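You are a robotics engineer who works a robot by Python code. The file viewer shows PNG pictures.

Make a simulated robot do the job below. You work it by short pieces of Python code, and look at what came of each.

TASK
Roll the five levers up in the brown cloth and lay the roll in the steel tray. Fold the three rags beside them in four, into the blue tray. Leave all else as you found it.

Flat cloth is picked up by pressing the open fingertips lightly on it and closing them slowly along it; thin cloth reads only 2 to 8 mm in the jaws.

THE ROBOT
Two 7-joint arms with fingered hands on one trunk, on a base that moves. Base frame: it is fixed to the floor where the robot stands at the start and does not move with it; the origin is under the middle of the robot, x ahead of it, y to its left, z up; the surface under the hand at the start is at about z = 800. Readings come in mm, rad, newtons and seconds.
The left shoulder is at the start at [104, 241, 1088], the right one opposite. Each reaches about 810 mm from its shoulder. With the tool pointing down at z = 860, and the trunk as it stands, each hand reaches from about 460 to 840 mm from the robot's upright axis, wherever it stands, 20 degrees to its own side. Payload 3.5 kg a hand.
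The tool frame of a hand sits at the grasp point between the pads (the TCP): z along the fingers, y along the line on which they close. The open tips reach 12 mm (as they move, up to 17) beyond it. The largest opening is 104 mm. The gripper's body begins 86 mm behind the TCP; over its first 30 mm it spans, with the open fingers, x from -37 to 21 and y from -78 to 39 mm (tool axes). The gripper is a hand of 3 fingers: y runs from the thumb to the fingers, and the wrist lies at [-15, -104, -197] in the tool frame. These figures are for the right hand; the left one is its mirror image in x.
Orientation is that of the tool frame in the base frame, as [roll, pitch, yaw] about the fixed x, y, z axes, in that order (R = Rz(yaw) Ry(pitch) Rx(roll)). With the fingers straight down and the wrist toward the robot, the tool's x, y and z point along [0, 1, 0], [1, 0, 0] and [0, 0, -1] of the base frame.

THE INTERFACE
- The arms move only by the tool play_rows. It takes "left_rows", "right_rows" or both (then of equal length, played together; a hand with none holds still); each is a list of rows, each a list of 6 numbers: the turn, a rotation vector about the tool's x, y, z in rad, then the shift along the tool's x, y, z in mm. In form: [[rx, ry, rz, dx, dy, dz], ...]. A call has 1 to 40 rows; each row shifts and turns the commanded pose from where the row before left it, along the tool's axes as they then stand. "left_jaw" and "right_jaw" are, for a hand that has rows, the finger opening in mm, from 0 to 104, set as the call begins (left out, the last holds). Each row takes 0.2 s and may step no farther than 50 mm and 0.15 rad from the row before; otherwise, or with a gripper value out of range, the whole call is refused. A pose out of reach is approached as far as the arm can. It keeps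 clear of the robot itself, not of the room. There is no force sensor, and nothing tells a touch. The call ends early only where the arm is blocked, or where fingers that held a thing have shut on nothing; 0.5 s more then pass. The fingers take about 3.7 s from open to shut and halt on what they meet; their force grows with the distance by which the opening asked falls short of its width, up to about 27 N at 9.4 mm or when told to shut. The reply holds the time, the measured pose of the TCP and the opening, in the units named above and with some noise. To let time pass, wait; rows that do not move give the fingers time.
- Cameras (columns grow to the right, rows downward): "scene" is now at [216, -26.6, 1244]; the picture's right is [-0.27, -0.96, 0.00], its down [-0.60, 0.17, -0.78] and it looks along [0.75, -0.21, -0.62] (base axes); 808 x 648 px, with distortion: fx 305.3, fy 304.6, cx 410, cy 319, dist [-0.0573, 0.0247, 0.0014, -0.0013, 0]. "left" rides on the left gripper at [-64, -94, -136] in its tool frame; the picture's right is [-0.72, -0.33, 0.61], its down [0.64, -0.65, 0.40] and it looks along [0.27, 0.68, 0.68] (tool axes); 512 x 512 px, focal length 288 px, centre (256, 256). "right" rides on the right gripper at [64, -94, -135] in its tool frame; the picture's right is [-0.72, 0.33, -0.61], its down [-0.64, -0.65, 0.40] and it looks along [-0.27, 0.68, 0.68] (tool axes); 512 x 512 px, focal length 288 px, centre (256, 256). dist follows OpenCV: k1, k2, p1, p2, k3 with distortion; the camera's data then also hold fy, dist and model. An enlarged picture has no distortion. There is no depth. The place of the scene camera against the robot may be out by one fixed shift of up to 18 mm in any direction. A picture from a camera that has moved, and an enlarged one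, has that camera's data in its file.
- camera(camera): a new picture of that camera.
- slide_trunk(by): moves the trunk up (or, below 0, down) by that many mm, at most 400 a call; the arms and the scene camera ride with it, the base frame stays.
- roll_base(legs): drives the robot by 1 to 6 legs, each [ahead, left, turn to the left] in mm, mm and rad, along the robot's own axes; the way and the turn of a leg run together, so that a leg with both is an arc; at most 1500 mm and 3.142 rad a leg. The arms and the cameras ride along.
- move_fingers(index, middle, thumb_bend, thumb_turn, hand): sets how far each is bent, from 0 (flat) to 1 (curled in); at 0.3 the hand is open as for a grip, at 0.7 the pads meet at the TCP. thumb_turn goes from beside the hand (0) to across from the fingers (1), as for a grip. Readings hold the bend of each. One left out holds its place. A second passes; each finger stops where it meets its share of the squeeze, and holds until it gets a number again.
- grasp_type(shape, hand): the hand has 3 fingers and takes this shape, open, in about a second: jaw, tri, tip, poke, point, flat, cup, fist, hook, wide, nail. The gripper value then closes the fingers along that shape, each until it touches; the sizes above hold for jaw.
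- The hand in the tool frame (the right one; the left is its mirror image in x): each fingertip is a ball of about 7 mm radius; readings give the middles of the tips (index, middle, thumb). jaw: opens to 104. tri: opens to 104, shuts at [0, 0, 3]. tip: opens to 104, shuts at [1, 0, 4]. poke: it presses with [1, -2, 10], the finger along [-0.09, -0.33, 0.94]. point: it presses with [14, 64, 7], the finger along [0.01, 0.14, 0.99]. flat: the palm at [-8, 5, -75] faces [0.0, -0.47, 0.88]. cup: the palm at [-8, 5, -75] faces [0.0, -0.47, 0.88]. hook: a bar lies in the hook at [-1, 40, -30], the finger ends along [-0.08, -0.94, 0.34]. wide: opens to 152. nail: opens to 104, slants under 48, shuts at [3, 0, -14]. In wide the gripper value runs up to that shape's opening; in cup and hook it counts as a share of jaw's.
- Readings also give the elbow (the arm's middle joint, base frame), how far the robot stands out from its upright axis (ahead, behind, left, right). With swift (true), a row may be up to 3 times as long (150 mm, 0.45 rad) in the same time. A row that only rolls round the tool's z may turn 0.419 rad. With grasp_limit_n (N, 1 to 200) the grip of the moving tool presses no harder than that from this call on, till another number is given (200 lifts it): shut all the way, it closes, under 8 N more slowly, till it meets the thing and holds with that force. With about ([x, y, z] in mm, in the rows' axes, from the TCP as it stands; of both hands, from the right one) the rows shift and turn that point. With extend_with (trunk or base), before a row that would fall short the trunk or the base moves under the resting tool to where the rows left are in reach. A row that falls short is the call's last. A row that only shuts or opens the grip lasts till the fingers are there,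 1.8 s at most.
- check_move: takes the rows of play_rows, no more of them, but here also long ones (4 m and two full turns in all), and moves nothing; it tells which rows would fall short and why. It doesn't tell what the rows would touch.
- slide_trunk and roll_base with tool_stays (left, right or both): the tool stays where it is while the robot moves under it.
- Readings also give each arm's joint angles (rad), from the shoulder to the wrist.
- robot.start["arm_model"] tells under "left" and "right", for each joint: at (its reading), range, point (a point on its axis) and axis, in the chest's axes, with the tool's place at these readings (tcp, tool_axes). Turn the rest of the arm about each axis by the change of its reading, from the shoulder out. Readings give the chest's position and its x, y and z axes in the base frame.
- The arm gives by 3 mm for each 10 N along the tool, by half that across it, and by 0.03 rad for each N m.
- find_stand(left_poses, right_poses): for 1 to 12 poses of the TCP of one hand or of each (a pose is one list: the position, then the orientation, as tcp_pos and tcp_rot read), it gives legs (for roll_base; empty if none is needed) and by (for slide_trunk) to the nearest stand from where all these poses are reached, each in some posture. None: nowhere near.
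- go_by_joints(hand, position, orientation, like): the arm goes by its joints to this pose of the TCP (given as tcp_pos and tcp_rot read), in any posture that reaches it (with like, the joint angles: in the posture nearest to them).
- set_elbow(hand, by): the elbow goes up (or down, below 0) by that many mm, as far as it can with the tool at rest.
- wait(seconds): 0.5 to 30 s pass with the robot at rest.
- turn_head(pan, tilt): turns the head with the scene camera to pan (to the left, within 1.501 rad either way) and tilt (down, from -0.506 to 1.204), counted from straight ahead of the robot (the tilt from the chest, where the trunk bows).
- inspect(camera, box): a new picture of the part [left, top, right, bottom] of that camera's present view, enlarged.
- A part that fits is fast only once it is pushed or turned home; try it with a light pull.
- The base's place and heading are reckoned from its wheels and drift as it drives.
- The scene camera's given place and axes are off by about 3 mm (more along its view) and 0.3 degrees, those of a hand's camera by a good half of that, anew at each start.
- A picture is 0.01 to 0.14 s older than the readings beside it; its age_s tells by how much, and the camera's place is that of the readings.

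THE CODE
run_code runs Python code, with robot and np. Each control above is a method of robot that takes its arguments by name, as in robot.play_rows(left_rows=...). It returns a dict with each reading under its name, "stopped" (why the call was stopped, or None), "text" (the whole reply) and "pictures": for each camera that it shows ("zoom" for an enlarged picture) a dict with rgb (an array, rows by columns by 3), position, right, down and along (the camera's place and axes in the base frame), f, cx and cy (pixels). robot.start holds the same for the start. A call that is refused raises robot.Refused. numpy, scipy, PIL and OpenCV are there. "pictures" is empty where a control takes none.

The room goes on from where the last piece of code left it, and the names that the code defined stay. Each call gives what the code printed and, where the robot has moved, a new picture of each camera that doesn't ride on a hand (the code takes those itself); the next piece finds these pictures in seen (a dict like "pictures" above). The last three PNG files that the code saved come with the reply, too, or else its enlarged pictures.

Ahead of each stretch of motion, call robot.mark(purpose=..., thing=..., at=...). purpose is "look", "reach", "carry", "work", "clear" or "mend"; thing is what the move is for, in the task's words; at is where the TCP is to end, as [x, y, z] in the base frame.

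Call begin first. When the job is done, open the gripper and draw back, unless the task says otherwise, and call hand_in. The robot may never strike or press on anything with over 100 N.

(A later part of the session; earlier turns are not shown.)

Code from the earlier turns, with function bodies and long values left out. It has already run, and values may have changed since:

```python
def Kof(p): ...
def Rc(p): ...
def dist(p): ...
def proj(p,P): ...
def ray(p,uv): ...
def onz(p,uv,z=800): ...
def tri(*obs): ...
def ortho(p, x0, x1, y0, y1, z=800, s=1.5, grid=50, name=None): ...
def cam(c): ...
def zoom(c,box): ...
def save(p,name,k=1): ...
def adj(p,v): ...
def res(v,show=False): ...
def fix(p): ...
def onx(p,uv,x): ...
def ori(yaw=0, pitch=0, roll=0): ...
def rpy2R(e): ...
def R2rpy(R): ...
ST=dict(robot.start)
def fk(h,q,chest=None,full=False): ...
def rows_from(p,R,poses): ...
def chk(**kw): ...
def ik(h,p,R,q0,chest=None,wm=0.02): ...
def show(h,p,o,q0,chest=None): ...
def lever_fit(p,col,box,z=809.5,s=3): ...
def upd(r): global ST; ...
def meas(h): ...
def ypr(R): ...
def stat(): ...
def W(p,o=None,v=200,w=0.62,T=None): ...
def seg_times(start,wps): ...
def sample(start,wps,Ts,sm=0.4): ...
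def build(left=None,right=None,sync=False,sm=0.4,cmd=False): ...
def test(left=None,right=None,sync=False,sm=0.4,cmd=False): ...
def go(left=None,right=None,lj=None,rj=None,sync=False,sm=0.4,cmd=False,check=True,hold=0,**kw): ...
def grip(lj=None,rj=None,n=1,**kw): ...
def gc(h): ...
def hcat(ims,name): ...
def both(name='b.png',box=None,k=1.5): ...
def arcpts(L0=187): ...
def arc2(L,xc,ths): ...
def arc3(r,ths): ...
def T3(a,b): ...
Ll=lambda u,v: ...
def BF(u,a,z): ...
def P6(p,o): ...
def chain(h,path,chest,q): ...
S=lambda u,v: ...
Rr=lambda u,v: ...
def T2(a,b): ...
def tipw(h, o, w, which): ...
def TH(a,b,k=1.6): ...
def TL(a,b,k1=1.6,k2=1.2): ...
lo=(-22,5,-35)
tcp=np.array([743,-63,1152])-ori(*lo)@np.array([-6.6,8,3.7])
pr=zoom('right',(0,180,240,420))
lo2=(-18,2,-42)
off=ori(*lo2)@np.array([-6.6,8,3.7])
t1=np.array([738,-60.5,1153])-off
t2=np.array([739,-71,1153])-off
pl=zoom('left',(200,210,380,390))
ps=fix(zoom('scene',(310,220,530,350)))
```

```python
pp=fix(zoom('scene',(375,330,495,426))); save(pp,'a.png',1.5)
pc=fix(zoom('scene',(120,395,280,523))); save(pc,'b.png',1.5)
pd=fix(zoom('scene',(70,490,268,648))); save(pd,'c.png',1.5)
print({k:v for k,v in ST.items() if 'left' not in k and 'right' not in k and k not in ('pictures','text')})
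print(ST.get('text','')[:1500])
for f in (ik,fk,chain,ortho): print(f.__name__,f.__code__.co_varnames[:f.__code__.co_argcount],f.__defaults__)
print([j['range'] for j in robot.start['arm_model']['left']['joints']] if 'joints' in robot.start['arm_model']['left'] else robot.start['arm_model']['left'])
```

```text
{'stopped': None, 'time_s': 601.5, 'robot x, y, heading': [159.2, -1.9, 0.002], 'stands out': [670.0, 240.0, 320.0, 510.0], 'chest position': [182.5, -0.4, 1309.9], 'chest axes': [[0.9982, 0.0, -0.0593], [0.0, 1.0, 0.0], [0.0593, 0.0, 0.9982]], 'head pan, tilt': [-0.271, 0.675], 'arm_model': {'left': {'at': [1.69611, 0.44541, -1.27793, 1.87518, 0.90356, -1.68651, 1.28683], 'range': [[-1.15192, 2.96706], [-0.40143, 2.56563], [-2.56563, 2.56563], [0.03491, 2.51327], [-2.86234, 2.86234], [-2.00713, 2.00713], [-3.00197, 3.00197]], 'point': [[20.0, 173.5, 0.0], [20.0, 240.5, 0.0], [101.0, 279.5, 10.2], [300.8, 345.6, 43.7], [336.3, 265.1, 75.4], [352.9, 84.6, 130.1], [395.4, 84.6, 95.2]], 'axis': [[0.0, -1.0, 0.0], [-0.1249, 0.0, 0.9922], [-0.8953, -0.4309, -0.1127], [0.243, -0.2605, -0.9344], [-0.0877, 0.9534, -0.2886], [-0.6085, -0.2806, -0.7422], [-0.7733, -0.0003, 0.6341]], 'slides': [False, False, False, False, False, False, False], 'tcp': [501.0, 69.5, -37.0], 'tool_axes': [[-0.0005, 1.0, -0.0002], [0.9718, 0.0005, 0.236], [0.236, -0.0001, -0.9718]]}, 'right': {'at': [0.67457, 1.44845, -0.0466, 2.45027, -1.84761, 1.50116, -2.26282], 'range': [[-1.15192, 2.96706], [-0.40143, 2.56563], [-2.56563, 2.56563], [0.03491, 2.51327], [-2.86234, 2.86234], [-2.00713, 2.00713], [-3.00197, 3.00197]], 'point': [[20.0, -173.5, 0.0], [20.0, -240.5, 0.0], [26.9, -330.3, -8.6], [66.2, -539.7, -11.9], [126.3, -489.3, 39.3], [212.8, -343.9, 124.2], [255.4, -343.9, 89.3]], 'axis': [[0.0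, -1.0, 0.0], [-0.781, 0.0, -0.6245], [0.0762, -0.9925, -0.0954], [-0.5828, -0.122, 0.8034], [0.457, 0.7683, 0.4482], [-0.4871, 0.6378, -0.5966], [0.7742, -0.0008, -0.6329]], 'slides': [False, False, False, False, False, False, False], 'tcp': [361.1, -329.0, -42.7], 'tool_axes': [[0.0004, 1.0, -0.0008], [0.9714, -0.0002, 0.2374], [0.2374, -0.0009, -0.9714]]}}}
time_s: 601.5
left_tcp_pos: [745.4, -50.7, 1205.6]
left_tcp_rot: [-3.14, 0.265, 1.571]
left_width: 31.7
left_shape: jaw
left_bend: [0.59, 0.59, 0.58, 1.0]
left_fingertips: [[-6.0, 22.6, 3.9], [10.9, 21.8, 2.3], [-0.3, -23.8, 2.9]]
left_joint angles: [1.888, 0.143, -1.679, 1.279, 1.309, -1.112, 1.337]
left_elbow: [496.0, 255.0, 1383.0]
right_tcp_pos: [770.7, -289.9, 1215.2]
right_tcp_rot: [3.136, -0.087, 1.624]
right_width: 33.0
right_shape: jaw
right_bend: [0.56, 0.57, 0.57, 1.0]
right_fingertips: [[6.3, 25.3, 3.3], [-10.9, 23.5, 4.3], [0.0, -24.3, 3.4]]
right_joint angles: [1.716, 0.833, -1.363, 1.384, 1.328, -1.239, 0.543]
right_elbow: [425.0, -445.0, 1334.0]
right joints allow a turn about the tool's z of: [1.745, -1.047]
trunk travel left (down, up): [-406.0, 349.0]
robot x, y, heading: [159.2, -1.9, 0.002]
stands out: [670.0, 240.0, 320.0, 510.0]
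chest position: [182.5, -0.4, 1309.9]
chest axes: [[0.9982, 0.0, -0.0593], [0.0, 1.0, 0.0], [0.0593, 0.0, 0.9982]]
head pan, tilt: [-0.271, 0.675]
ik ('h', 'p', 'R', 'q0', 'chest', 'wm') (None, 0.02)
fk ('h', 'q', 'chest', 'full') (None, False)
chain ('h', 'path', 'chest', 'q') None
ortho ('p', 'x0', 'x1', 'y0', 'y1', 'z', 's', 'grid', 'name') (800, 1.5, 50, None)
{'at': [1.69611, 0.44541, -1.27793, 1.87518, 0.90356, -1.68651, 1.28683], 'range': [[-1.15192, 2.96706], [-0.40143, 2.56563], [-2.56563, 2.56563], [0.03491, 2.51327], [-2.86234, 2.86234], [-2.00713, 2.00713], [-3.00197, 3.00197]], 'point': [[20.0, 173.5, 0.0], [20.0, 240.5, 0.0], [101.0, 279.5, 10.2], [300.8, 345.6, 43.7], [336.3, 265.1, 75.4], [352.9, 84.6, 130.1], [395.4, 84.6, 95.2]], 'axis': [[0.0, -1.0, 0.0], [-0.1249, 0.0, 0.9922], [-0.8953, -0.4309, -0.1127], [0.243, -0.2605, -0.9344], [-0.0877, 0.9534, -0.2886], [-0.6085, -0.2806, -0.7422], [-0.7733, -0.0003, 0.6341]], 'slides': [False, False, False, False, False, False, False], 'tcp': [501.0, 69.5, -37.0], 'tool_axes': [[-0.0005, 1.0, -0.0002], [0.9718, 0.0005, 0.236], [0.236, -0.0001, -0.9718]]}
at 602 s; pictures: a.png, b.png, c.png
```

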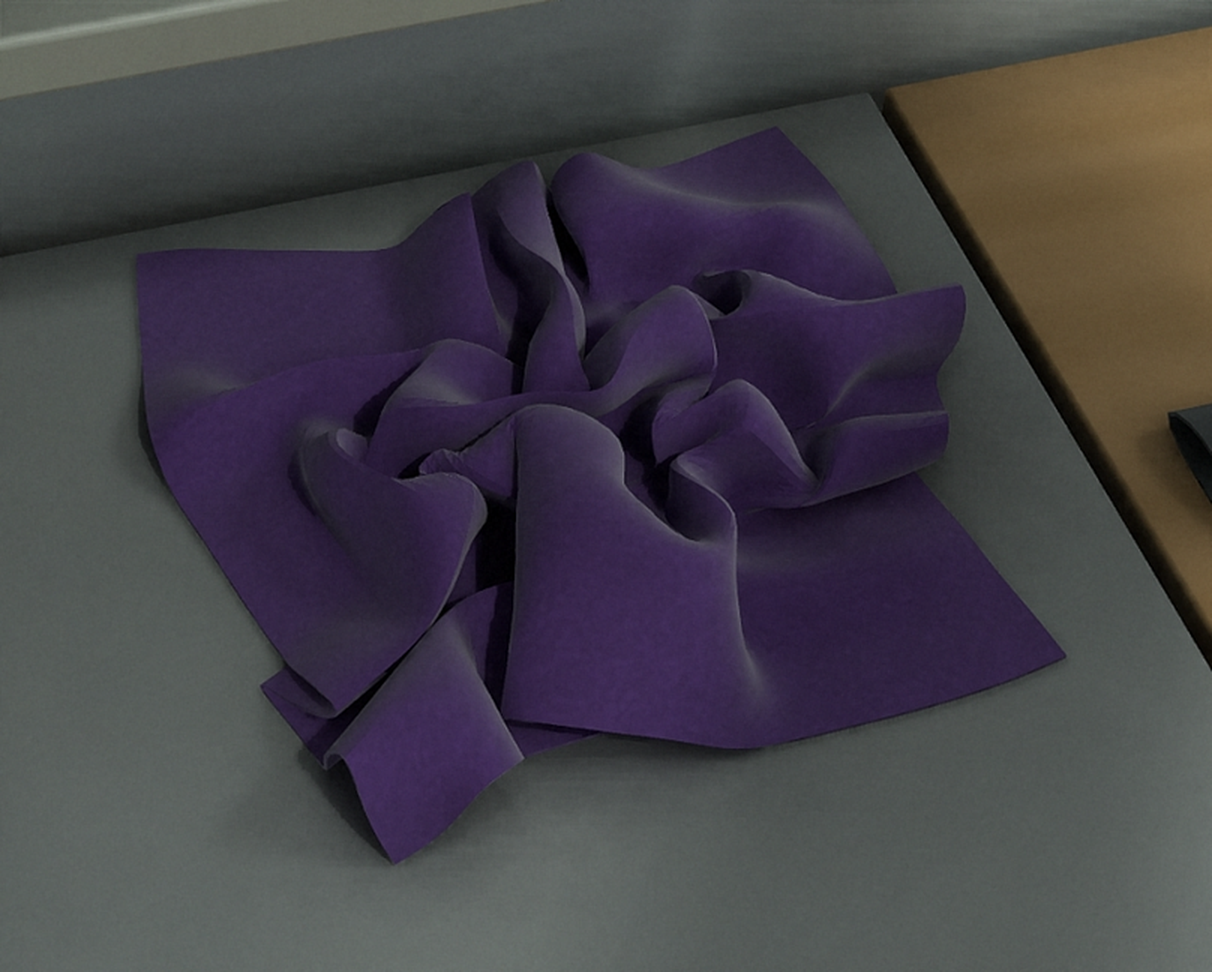

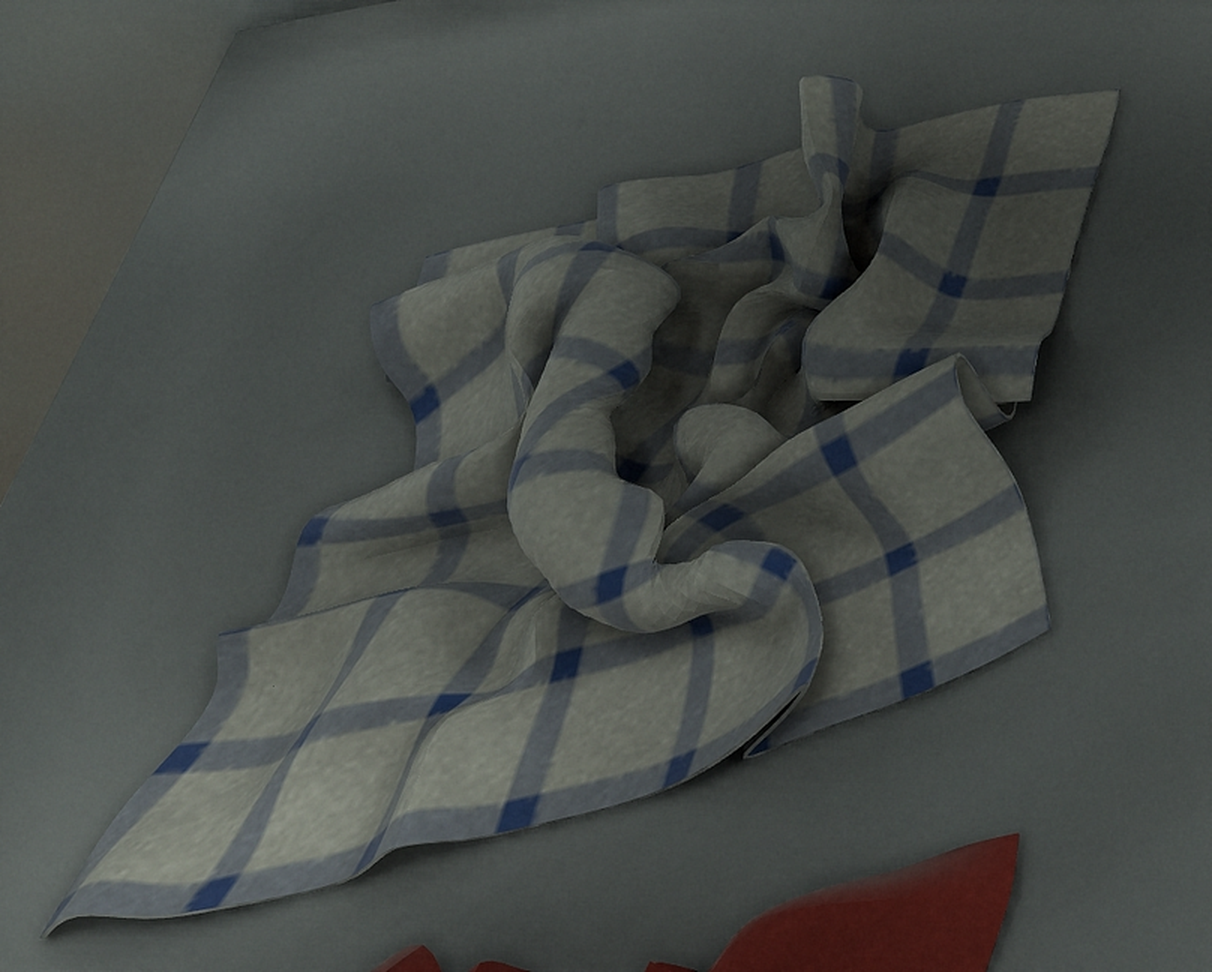

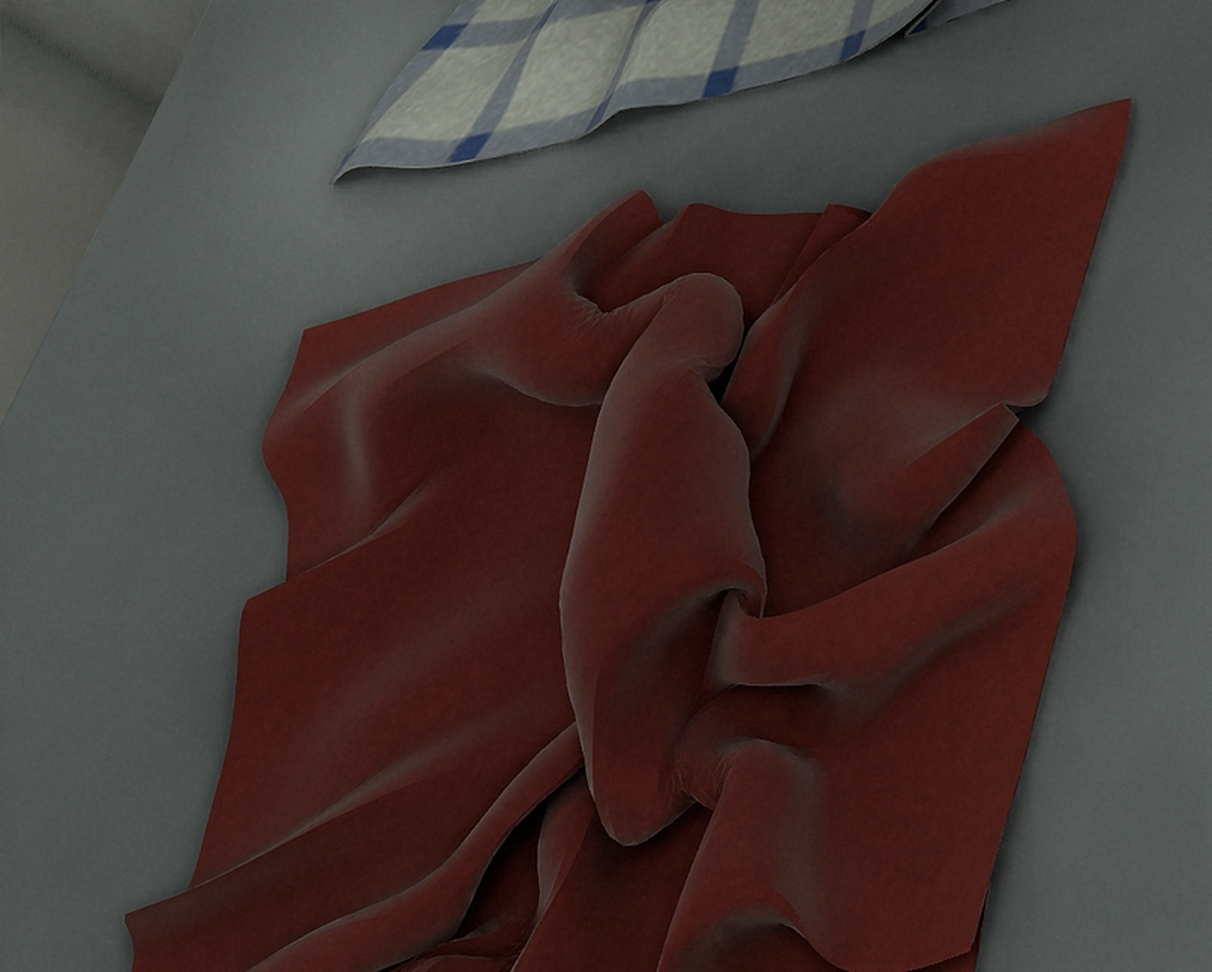

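```python
from scipy.spatial.transform import Rotation as Rot
def longrows(h,keys):
    p,R=meas(h)[:2]; p=np.array(p,float); rows=[]
    for (q,o) in keys:
        Q=ori(*o); q=np.array(q,float)
        rv=Rot.from_matrix(R.T@Q).as_rotvec(); d=R.T@(q-p)
        rows.append([float(v) for v in list(rv)+list(d)]); p,R=q,Q
    return rows
def chk(Lk,Rk,shift=(0,0,0)):
    s=np.array(shift,float)
    f=lambda K:[(np.array(q,float)-s,o) for q,o in K]
    r=robot.check_move(left_rows=longrows('left',f(Lk)),right_rows=longrows('right',f(Rk)))
    return r['text']
def uv(th):
    t=np.radians(th); return np.array([np.cos(t),np.sin(t),0]),np.array([-np.sin(t),np.cos(t),0])
def foldkeys(F,th,L=320,yl=-40,yr=5,pl=(0,15,0),pr=(35,35,0)):
    u,v=uv(th); F=np.array([F[0],F[1],0.]); h=L/2-22; H=L-35; Z=np.array([0,0,1.])
    cs=[(F-15*u+Z*(811+H+15),0),(F+L/2*u+Z*(811+H-L/2),1),(F+35*u+Z*813,2)]
    return [(c+h*v,(th+yl,pl[i])) for c,i in cs],[(c-h*v,(th+yr,pr[i])) for c,i in cs]
def pinch2(F,th,L=320,d=30,sg=1):
    u,v=uv(th); F=np.array([F[0],F[1],0.]); Z=np.array([0,0,1.])
    a=F+(L/2-30)*v+(L/2-22)*u; b=F+(L/2-30)*v+22*u
    return [(a+Z*860,(th-90-d,0)),(a+Z*811,(th-90-d,0))],[(b+Z*860,(th-90+d,0)),(b+Z*811,(th-90+d,0))]
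def traykeys(by,L=320,d=25):
    h=L/4-22; H=L-35
    cs=[((590,by,1000),15),((610,by,1300),35),((690,163,1140+H+10),50),((870,163,1140+H-L/2),45),((765,163,1150),8)]
    return [((c[0],c[1]+h,c[2]),(-d,p)) for c,p in cs],[((c[0],c[1]-h,c[2]),(d,p)) for c,p in cs]
for bx in (160,100,50):
  for th,dy in ((45,-70),(35,-70),(45,-20)):
    by=160; F=(545,by+dy)
    l1,r1=foldkeys(F,th); l2,r2=pinch2(F,th); l3,r3=traykeys(by)
    pre_l=[((bx+440,by+120,1200),(0,0))]; pre_r=[((bx+440,by-200,1200),(10,0))]
    print(bx,th,dy,chk(pre_l+l1+l2+l3,pre_r+r1+r2+r3,(bx-159,by+2,0))[:700],'\n')
```

```text
160 45 -70 left hand would fall short: row 2, 3, 4, 5, 6, 7 (row 2: the arm would meet the robot's body; short by 22.0 mm and 0.017 rad; another posture of the arm reaches the last pose; with extend_with the robot looks for a place from which the rows are in reach)
left fingertips at the last pose, as now bent (base frame): [[782.0, 45.0, 1149.0], [789.0, 60.0, 1150.0], [743.0, 69.0, 1144.0]]
right fingertips at the last pose, as now bent (base frame): [[783.0, -41.0, 1149.0], [790.0, -57.0, 1149.0], [741.0, -67.0, 1143.0]] 

160 35 -70 left hand would fall short: row 2 (row 2: the arm would meet the robot's body; short by 5.0 mm and 0.0 rad; another posture of the arm reaches the last pose; with extend_with the robot looks for a place from which the rows are in reach)
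left fingertips at the last pose, as now bent (base frame): [[782.0, 45.0, 1149.0], [789.0, 60.0, 1150.0], [744.0, 69.0, 1144.0]]
right fingertips at the last pose, as now bent (base frame): [[783.0, -41.0, 1149.0], [790.0, -57.0, 1149.0], [741.0, -67.0, 1143.0]] 

160 45 -20 left hand would fall short: row 2, 3 (row 2: joint 4 at its end (1 is at the shoulder); short by 56.0 mm and 0.035 rad; another posture of the arm reaches the last pose; with extend_with the robot looks for a place from which the rows are in reach)
left fingertips at the last pose, as now bent (base frame): [[781.0, 45.0, 1149.0], [788.0, 60.0, 1150.0], [743.0, 69.0, 1144.0]]
right fingertips at the last pose, as now bent (base frame): [[783.0, -41.0, 1149.0], [790.0, -57.0, 1149.0], [741.0, -67.0, 1143.0]] 

100 45 -70 every row is in reach
left fingertips at the last pose, as now bent (base frame): [[842.0, 45.0, 1149.0], [849.0, 60.0, 1150.0], [803.0, 69.0, 1144.0]]
right fingertips at the last pose, as now bent (base frame): [[843.0, -41.0, 1149.0], [850.0, -56.0, 1149.0], [801.0, -67.0, 1143.0]] 

100 35 -70 every row is in reach
left fingertips at the last pose, as now bent (base frame): [[842.0, 45.0, 1149.0], [849.0, 60.0, 1150.0], [804.0, 69.0, 1144.0]]
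right fingertips at the last pose, as now bent (base frame): [[843.0, -41.0, 1149.0], [850.0, -57.0, 1149.0], [801.0, -67.0, 1143.0]] 

100 45 -20 every row is in reach
left fingertips at the last pose, as now bent (base frame): [[841.0, 45.0, 1149.0], [848.0, 60.0, 1150.0], [803.0, 69.0, 1144.0]]
right fingertips at the last pose, as now bent (base frame): [[843.0, -41.0, 1149.0], [850.0, -56.0, 1149.0], [801.0, -67.0, 1143.0]] 

50 45 -70 left hand would fall short: row 10 (row 10: joint 3 at its end (1 is at the shoulder); short by 17.0 mm and 0.0 rad; another posture of the arm reaches the last pose; with extend_with the robot looks for a place from which the rows are in reach)
right hand would fall short: row 3, 4, 5, 10 (row 3: the arm is stretched; short by 36.0 mm and 0.0 rad; another posture of the arm reaches the last pose; with extend_with the robot looks for a place from which the rows are in reach)
left fingertips at the last pose, as now bent (base frame): [[892.0, 45.0, 1149.0], [899.0, 61.0, 1150.0], [853.0, 69.0, 1144.0]]
right fingertips at the last pose, as now bent (base frame): [[893.0, -40.0, 1149.0], [900 

50 35 -70 left hand would fall short: row 10 (row 10: the arm is stretched; short by 17.0 mm and 0.0 rad; another posture of the arm reaches the last pose; with extend_with the robot looks for a place from which the rows are in reach)
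right hand would fall short: row 3, 5, 6, 7, 8, 9, 10 (row 3: the arm is stretched; short by 4.0 mm and 0.0 rad; another posture of the arm reaches the last pose; with extend_with the robot looks for a place from which the rows are in reach)
left fingertips at the last pose, as now bent (base frame): [[892.0, 45.0, 1149.0], [899.0, 60.0, 1150.0], [854.0, 69.0, 1144.0]]
right fingertips at the last pose, as now bent (base frame): [[893.0, -40.0, 1149.0], [900.0, -56.0, 11 

50 45 -20 left hand would fall short: row 10 (row 10: the arm is stretched; short by 17.0 mm and 0.0 rad; another posture of the arm reaches the last pose; with extend_with the robot looks for a place from which the rows are in reach)
right hand would fall short: row 3, 4, 10 (row 3: the arm is stretched; short by 40.0 mm and 0.0 rad; another posture of the arm reaches the last pose; with extend_with the robot looks for a place from which the rows are in reach)
left fingertips at the last pose, as now bent (base frame): [[891.0, 45.0, 1149.0], [898.0, 61.0, 1150.0], [853.0, 69.0, 1144.0]]
right fingertips at the last pose, as now bent (base frame): [[893.0, -40.0, 1149.0], [900.0, -56.0, 1149.0], [851
at 602 s; pictures: scene
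```

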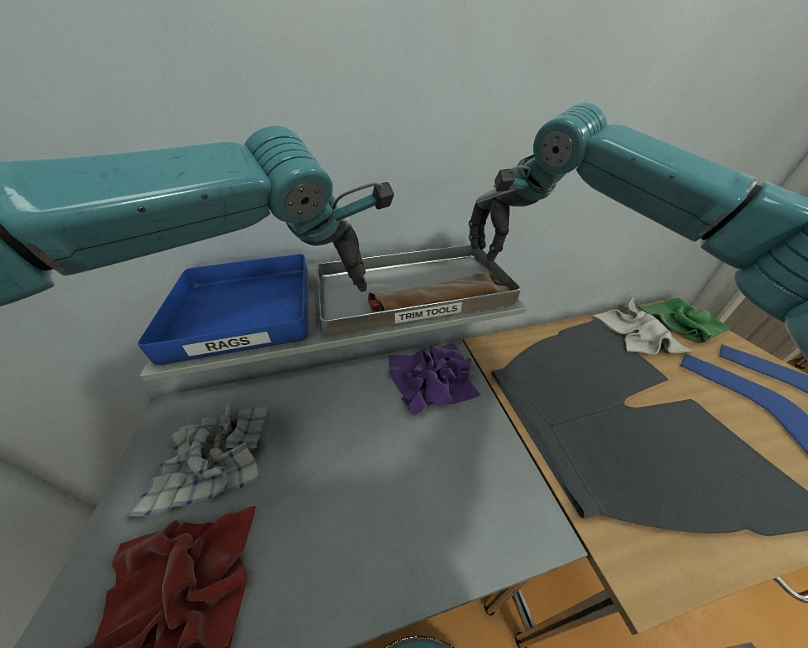

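```python
for n,u in dict(NR=(1066,657),near_edge=(770,745),right_edge=(918,478),NL=(395,862),f1=(330,755),f2=(523,758),f3=(460,610),FL=(137,255),FR=(778,127),l1=(262,687)).items():
    print(n,np.round(onz(pp,np.array(u)/1.5,802)[0]),np.round(onz(pp,np.array(u)/1.5,820)[0]))
ortho(pp,680,990,-380,-60,z=802,s=3,grid=50,name='a.png')
for bx in (160,140,125):
  for th,F in ((35,(555,-40)),(40,(560,-60)),(35,(565,-70))):
    l1,r1=foldkeys(F,th,yl=-35,yr=10); l2,r2=pinch2(F,th)
    pre_l=[((600,60,1200),(-10,0))]; pre_r=[((600,-230,1200),(10,0))]
    print(bx,th,F,[t[:170] for t in chk(pre_l+l1+l2,pre_r+r1+r2,(bx-159,0,0)).split('\n') if 'fingertips' not in t])
```

```text
NR [ 734. -331.  802.] [ 722. -322.  820.]
near_edge [ 730. -245.  802.] [ 718. -239.  820.]
right_edge [ 801. -318.  802.] [ 788. -310.  820.]
NL [ 723. -143.  802.] [ 711. -139.  820.]
f1 [ 757. -135.  802.] [ 745. -132.  820.]
f2 [ 743. -183.  802.] [ 731. -178.  820.]
f3 [ 792. -181.  802.] [ 779. -177.  820.]
FL [ 945. -127.  802.] [ 928. -124.  820.]
FR [ 946. -335.  802.] [ 928. -326.  820.]
l1 [ 783. -124.  802.] [ 769. -121.  820.]
160 35 (555, -40) ['left hand would fall short: row 2, 3 (row 2: joint 4 at its end (1 is at the shoulder); short by 18.0 mm and 0.017 rad; another posture of the arm reaches the last pose; ']
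160 40 (560, -60) ['every row is in reach']
160 35 (565, -70) ['every row is in reach']
140 35 (555, -40) ['every row is in reach']
140 40 (560, -60) ['every row is in reach']
140 35 (565, -70) ['every row is in reach']
125 35 (555, -40) ['every row is in reach']
125 40 (560, -60) ['every row is in reach']
125 35 (565, -70) ['every row is in reach']
at 602 s; pictures: scene, a.png
```

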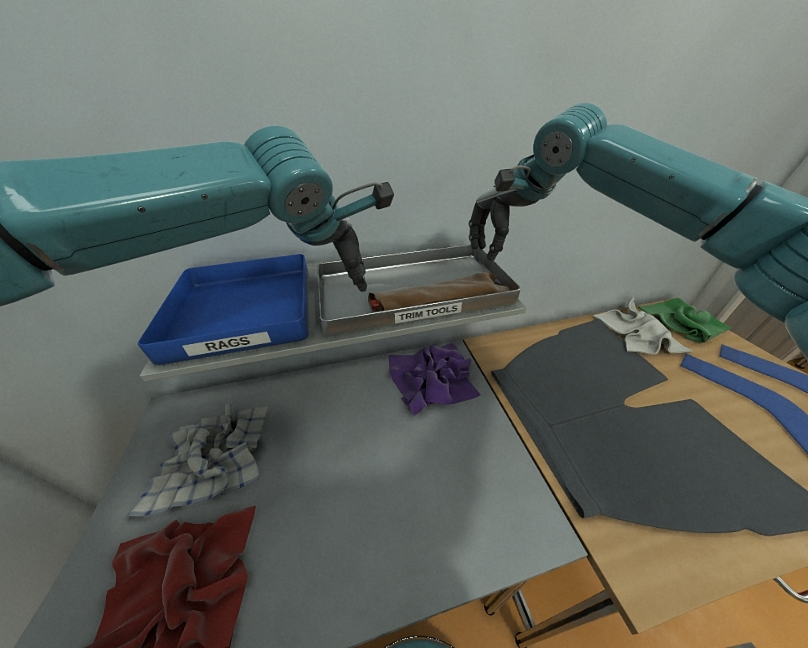

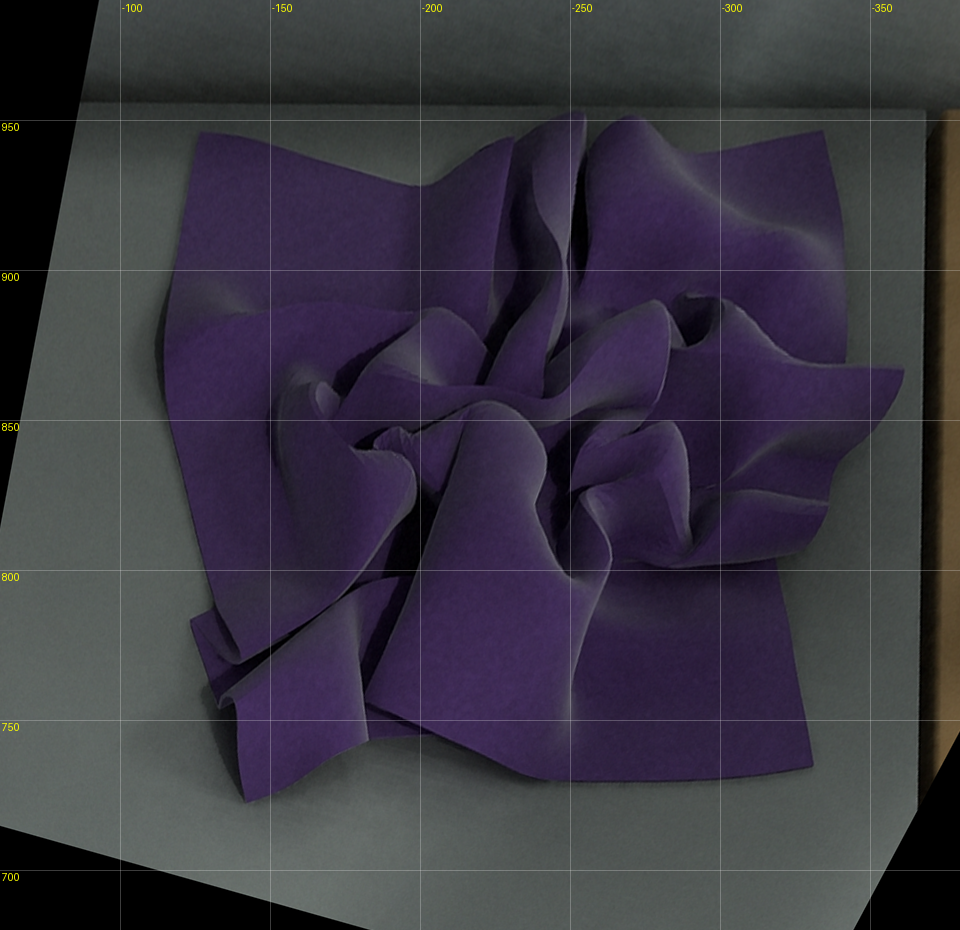

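```python
ro=(0,22,0)
tb=np.array([733,-149,808.4]); tcp0=tb-tipw('right',ro,33,'t'); print(tcp0)
robot.mark(purpose='reach',thing='purple rag (near-left corner)',at=[float(v) for v in tcp0])
go(left=[W((615,30,1200),(-10,0,-3),v=220),W((585,75,1050),(-25,0),v=220),W((585,75,900),(-35,0),v=200)],
   right=[W((618,-260,1205),(3,3),v=220),W((615,-205,1000),(0,15),v=240),W(tcp0+[-12,0,45],ro,v=200)],lj=30)
pr=zoom('right',(100,230,360,490)); save(pr,'a.png',1.8)
ps=fix(zoom('scene',(365,350,465,430))); save(ps,'b.png',1.3)
```

```text
[ 754.1 -149.   820.2]
left at [584.6  75.9 900. ] [-34.6  -0.    0.3] err [-0.4  0.9  0. ] w 31.7 tips [[-6.0, 22.6, 3.9], [10.9, 21.8, 2.3], [-0.3, -23.8, 2.9]]
right at [ 740.  -148.8  864.7] [ 0.3 21.5 -0.3] err [-2.1  0.2 -0.5] w 33.0 tips [[6.3, 24.2, 4.5], [-10.9, 23.5, 4.3], [0.8, -26.4, 3.9]]
["left joints allow a turn about the tool's z of: [0.698, -2.443]", "right joints allow a turn about the tool's z of: [1.92, -2.094]"]
at 605 s; pictures: scene, a.png, b.png
```

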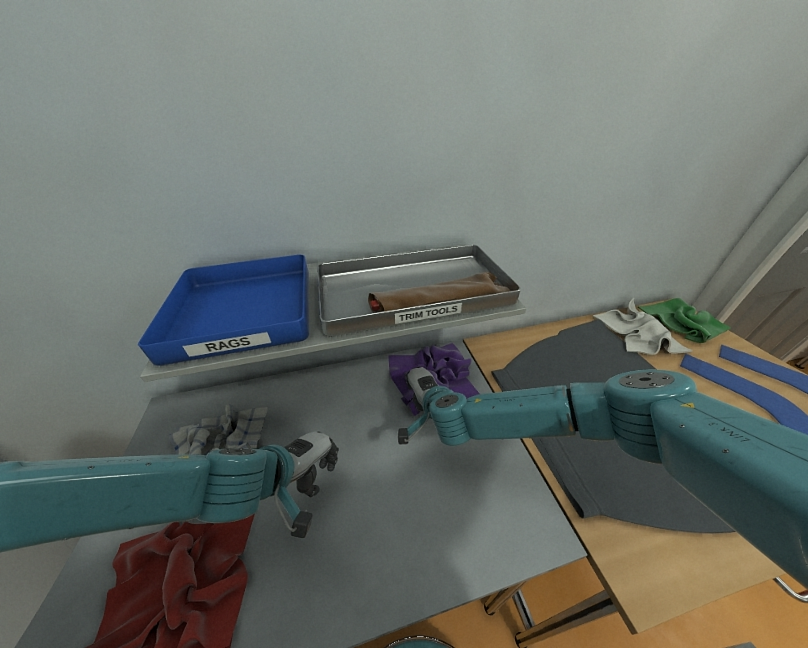

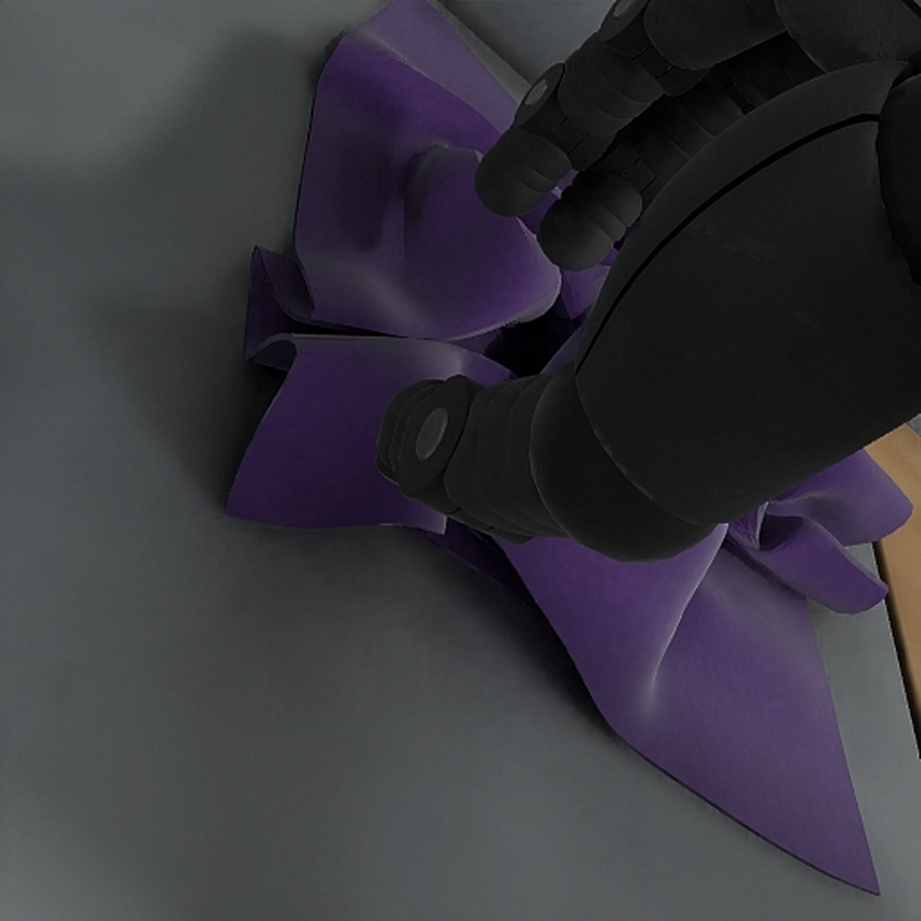

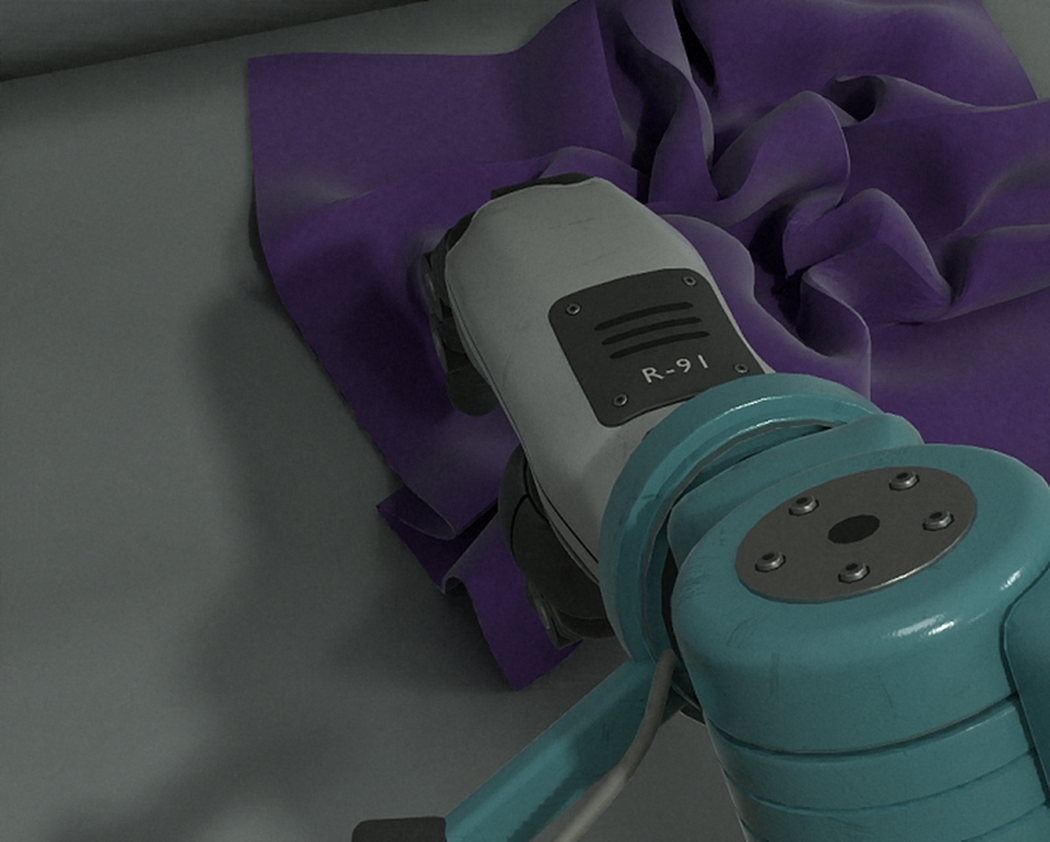

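```python
def TP(a,b): return tri((pr,np.array(a)/1.8),(pp,np.array(b)/1.5))
for a,b in [((226,513),(395,862)),((445,532),(523,758)),((292,337),(340,755)),((257,246),(262,687)),((878,893),(1066,657))]: print(TP(a,b))
print(onz(pr,np.array((226,513))/1.8,802),onz(pr,np.array((878,893))/1.8,802))
```

```text
(array([ 726.9, -142.8,  797.2]), array([1.2, 1.2]))
(array([ 736.6, -179.1,  813.8]), array([1.3, 1.3]))
(array([ 740. , -131.1,  827.6]), array([2., 2.]))
(array([ 779.6, -121.9,  806.2]), array([1.2, 1.2]))
(array([ 738.7, -333.3,  797.5]), array([1.3, 1.3]))
[[ 724.1 -140.4  802. ]] [[ 736.5 -326.9  802. ]]
at 605 s; pictures: none, as the robot has not moved
```

```python
tb=np.array([732,-149,808.5]); tcp0=tb-ori(*ro)@np.array([0.3,-25,3.5])
go(right=[W(tcp0+[0,0,20],ro,v=90),W(tcp0,ro,v=45)])
pr=zoom('right',(130,260,330,460)); save(pr,'a.png',1.6)
```

```text
right at [ 754.6 -149.5  822.6] [ 0.1 22.2  0.2] err [ 0.7 -0.2  1.5] w 33.0 tips [[6.3, 24.2, 4.5], [-10.9, 23.5, 4.3], [0.1, -25.1, 2.7]]
["right joints allow a turn about the tool's z of: [1.396, -1.571]"]
at 606 s; pictures: scene, a.png
```

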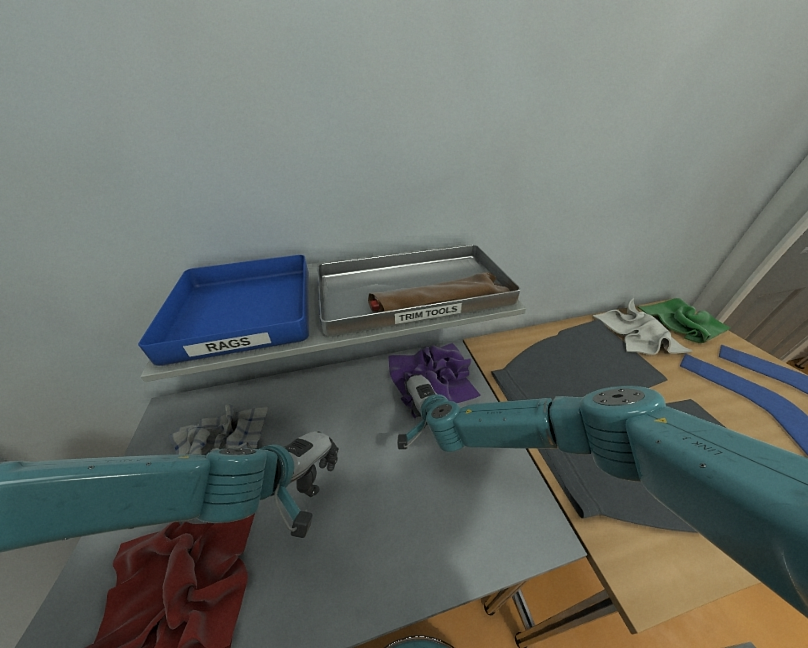

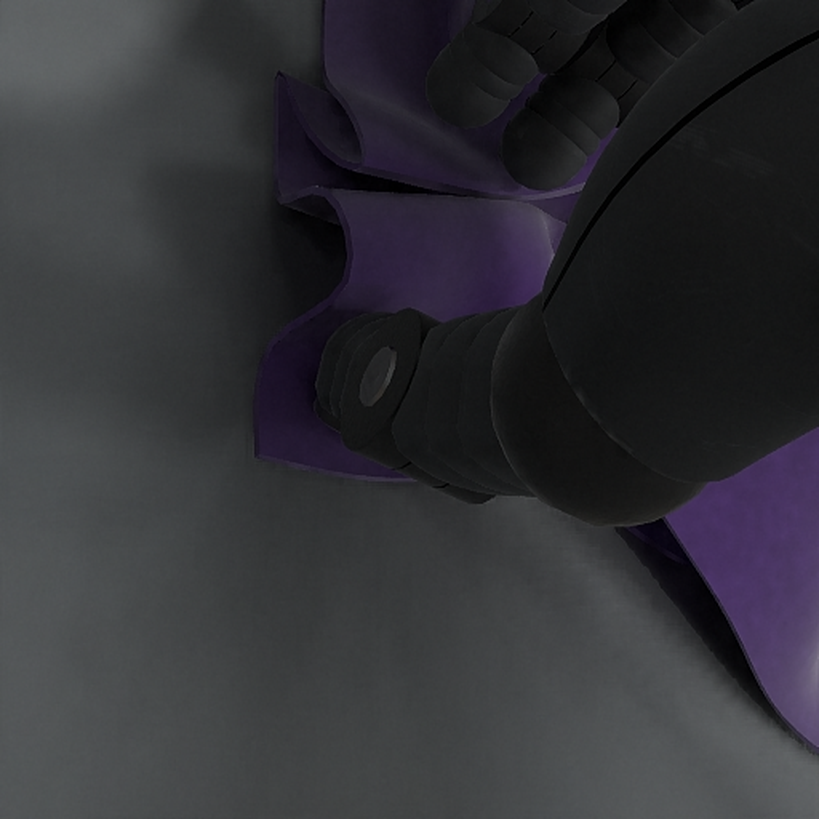

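```python
robot.mark(purpose='work',thing='purple rag (corner drawn out)',at=[645,-80,821])
go(right=[W(tcp0+[-110,70,0],ro,v=110)],cmd=True)
pr=cam('right'); save(pr,'a.png',1.8)
ps=fix(zoom('scene',(340,335,500,463))); save(ps,'b.png',1.3)
```

```text
right at [644.9 -79.6 822.7] [ 0.2 22.2  0.1] err [ 1.  -0.3  1.6] w 34.1 tips [[6.3, 24.2, 4.5], [-10.9, 23.5, 4.3], [0.1, -25.1, 2.7]]
["right joints allow a turn about the tool's z of: [1.571, -4.189]"]
at 609 s; pictures: scene, a.png, b.png
```

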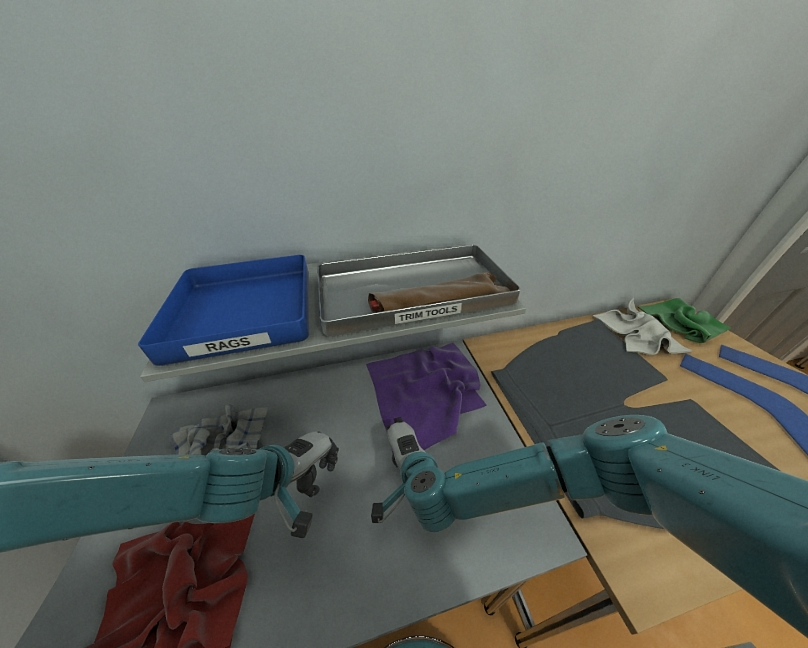

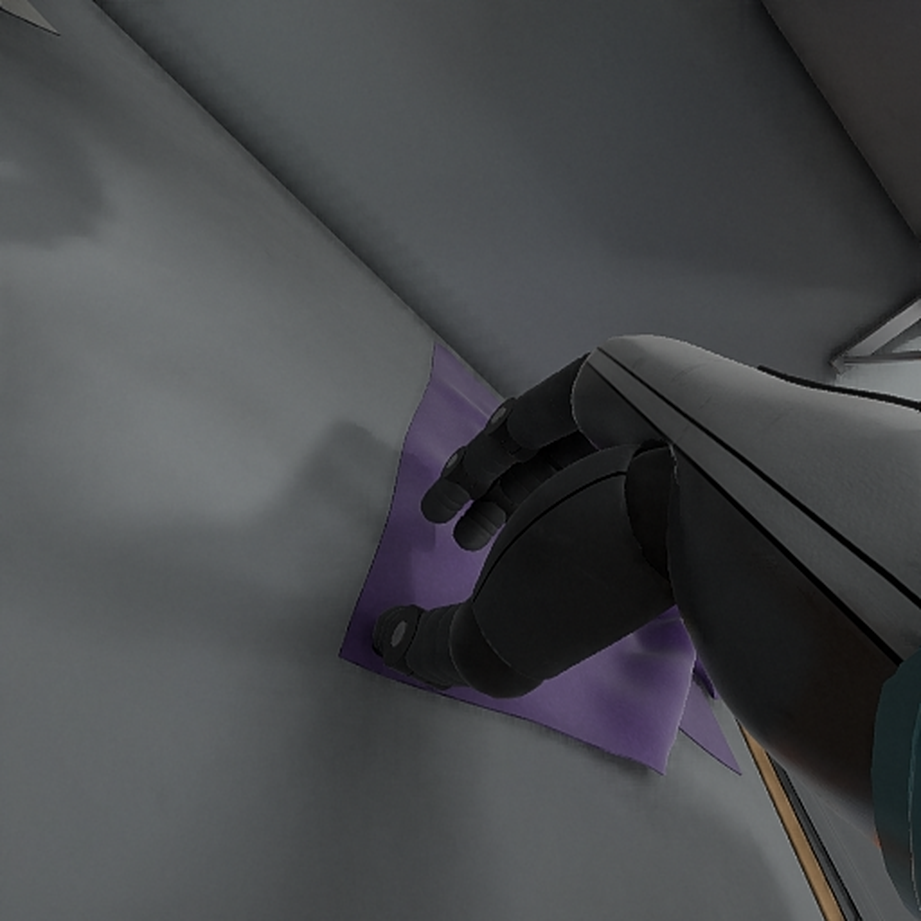

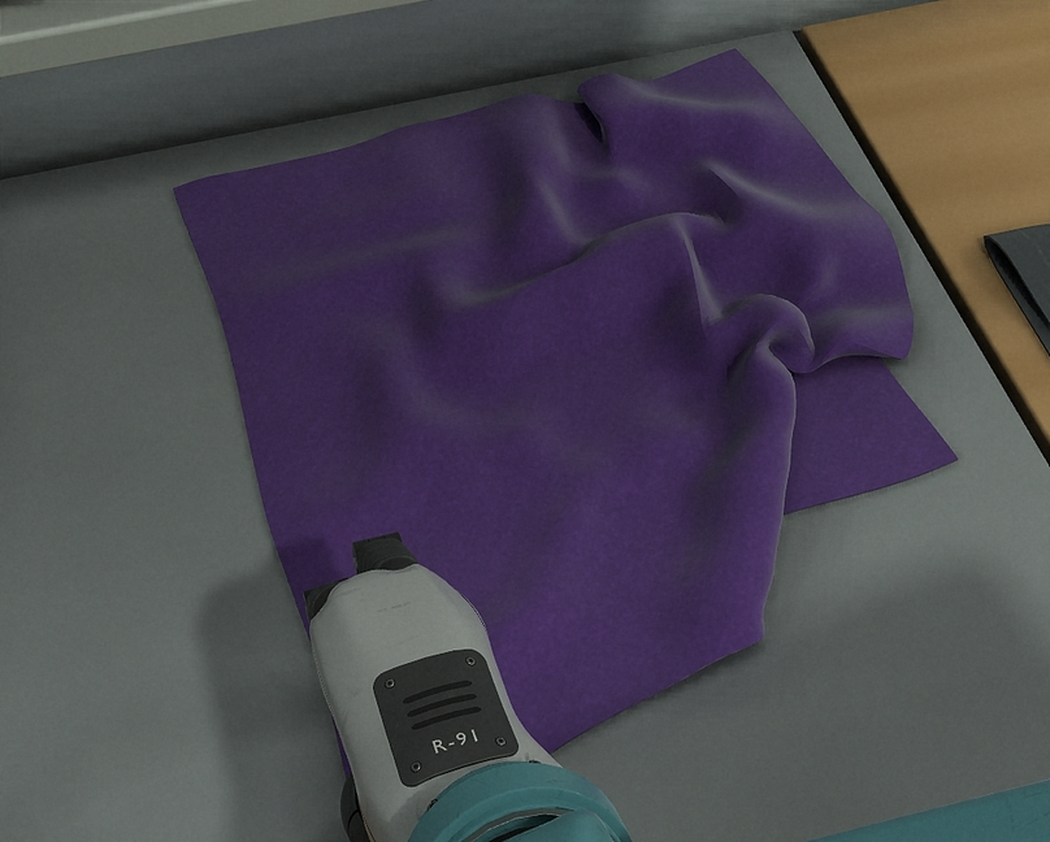

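```python
NL=onz(pr,np.array((338,656))/1.8,801.5)[0]; e1=onz(pr,np.array((385,530))/1.8,801.5)[0]; e2=onz(pr,np.array((520,720))/1.8,801.5)[0]
FL=onz(ps,np.array((174,188))/1.3,801.5)[0]; NR=onz(ps,np.array((958,459))/1.3,801.5)[0]; NR2=onz(pr,np.array((742,775))/1.8,801.5)[0]
n1=onz(ps,np.array((787,514))/1.3,801.5)[0]; n2=onz(ps,np.array((888,366))/1.3,801.5)[0]
print(NL,e1,e2,FL,onz(pr,np.array((436,342))/1.8,801.5)); print(NR,NR2,n1,n2); print(np.linalg.norm(FL-NL))
ang=lambda d:np.degrees(np.arctan2(d[1],d[0]))
print(ang(e1-NL),ang(e2-NL),ang(n1-NR),ang(n2-NR))
```

```text
[608.6 -65.4 801.5] [671.  -66.  801.5] [ 631.1 -139.9  801.5] [930.6 -55.8 801.5] [[928.3 -52.7 801.5]]
[ 701.7 -332.2  801.5] [ 703.  -328.6  801.5] [ 696.8 -256.7  801.5] [ 751.  -325.3  801.5]
322.10063694723635
-0.5835914501170466 -73.21953290342051 93.72107979124202 7.9868313605848265
at 609 s; pictures: none, as the robot has not moved
```

```python
def dirv(yaw): return np.array([np.cos(np.radians(yaw)),np.sin(np.radians(yaw)),0])
def thumb_tcp(h,T,o,w,z):
    return np.array([T[0],T[1],z])-ori(*o)@np.array([0,-(w/2+8),3])
o1=(10,16,0); o2=(10,3,0)
a=thumb_tcp('right',(709,-312),o1,33,808.6); b=thumb_tcp('right',(655,-318),o2,33,808.6)
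lt=thumb_tcp('left',(619,-73.5),(-38,0.4,0),31,806.8); print(a,b,lt)
robot.mark(purpose='reach',thing='purple rag (both near corners)',at=[float(v) for v in b])
go(right=[W(tcp0+[-110,68,26],ro,v=110),W((690,-250,850),(6,18),v=230),W(a+[0,0,22],o1,v=160),W(a,o1,v=55)],
   left=[W((590,60,895),(-35,0),T=0.6),W(lt+[0,0,32],(-38,0.4),v=150)],sm=0.3)
go(right=[W(b,o2,v=90)],cmd=True)
both('a.png')
ps=fix(zoom('scene',(340,335,530,487))); save(ps,'b.png',1.3)
```

```text
[ 731.4 -308.1  818.2] [ 678.9 -313.8  812.9] [637.5 -88.  810. ]
left at [635.8 -88.7 842.6] [-38.3   0.4  -0.3] err [-1.7 -0.7  0.6] w 31.7 tips [[-6.0, 22.6, 3.9], [10.9, 21.8, 2.3], [-0.3, -23.8, 2.9]]
right at [ 731.  -308.8  819.8] [ 9.6 16.3 -0. ] err [-0.4 -0.7  1.6] w 33.7 tips [[6.3, 24.2, 4.5], [-10.9, 23.5, 4.3], [0.2, -24.2, 3.6]]
["left joints allow a turn about the tool's z of: [0.175, -1.222]", "right joints allow a turn about the tool's z of: [2.094, -1.047]"]
right at [ 679.6 -314.1  814.3] [9.8 3.3 0.1] err [ 0.7 -0.3  1.4] w 36.1 tips [[6.3, 24.2, 4.5], [-10.9, 23.5, 4.3], [0.6, -26.5, 2.7]]
["right joints allow a turn about the tool's z of: [2.094, -1.222]"]
at 613 s; pictures: scene, a.png, b.png
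```

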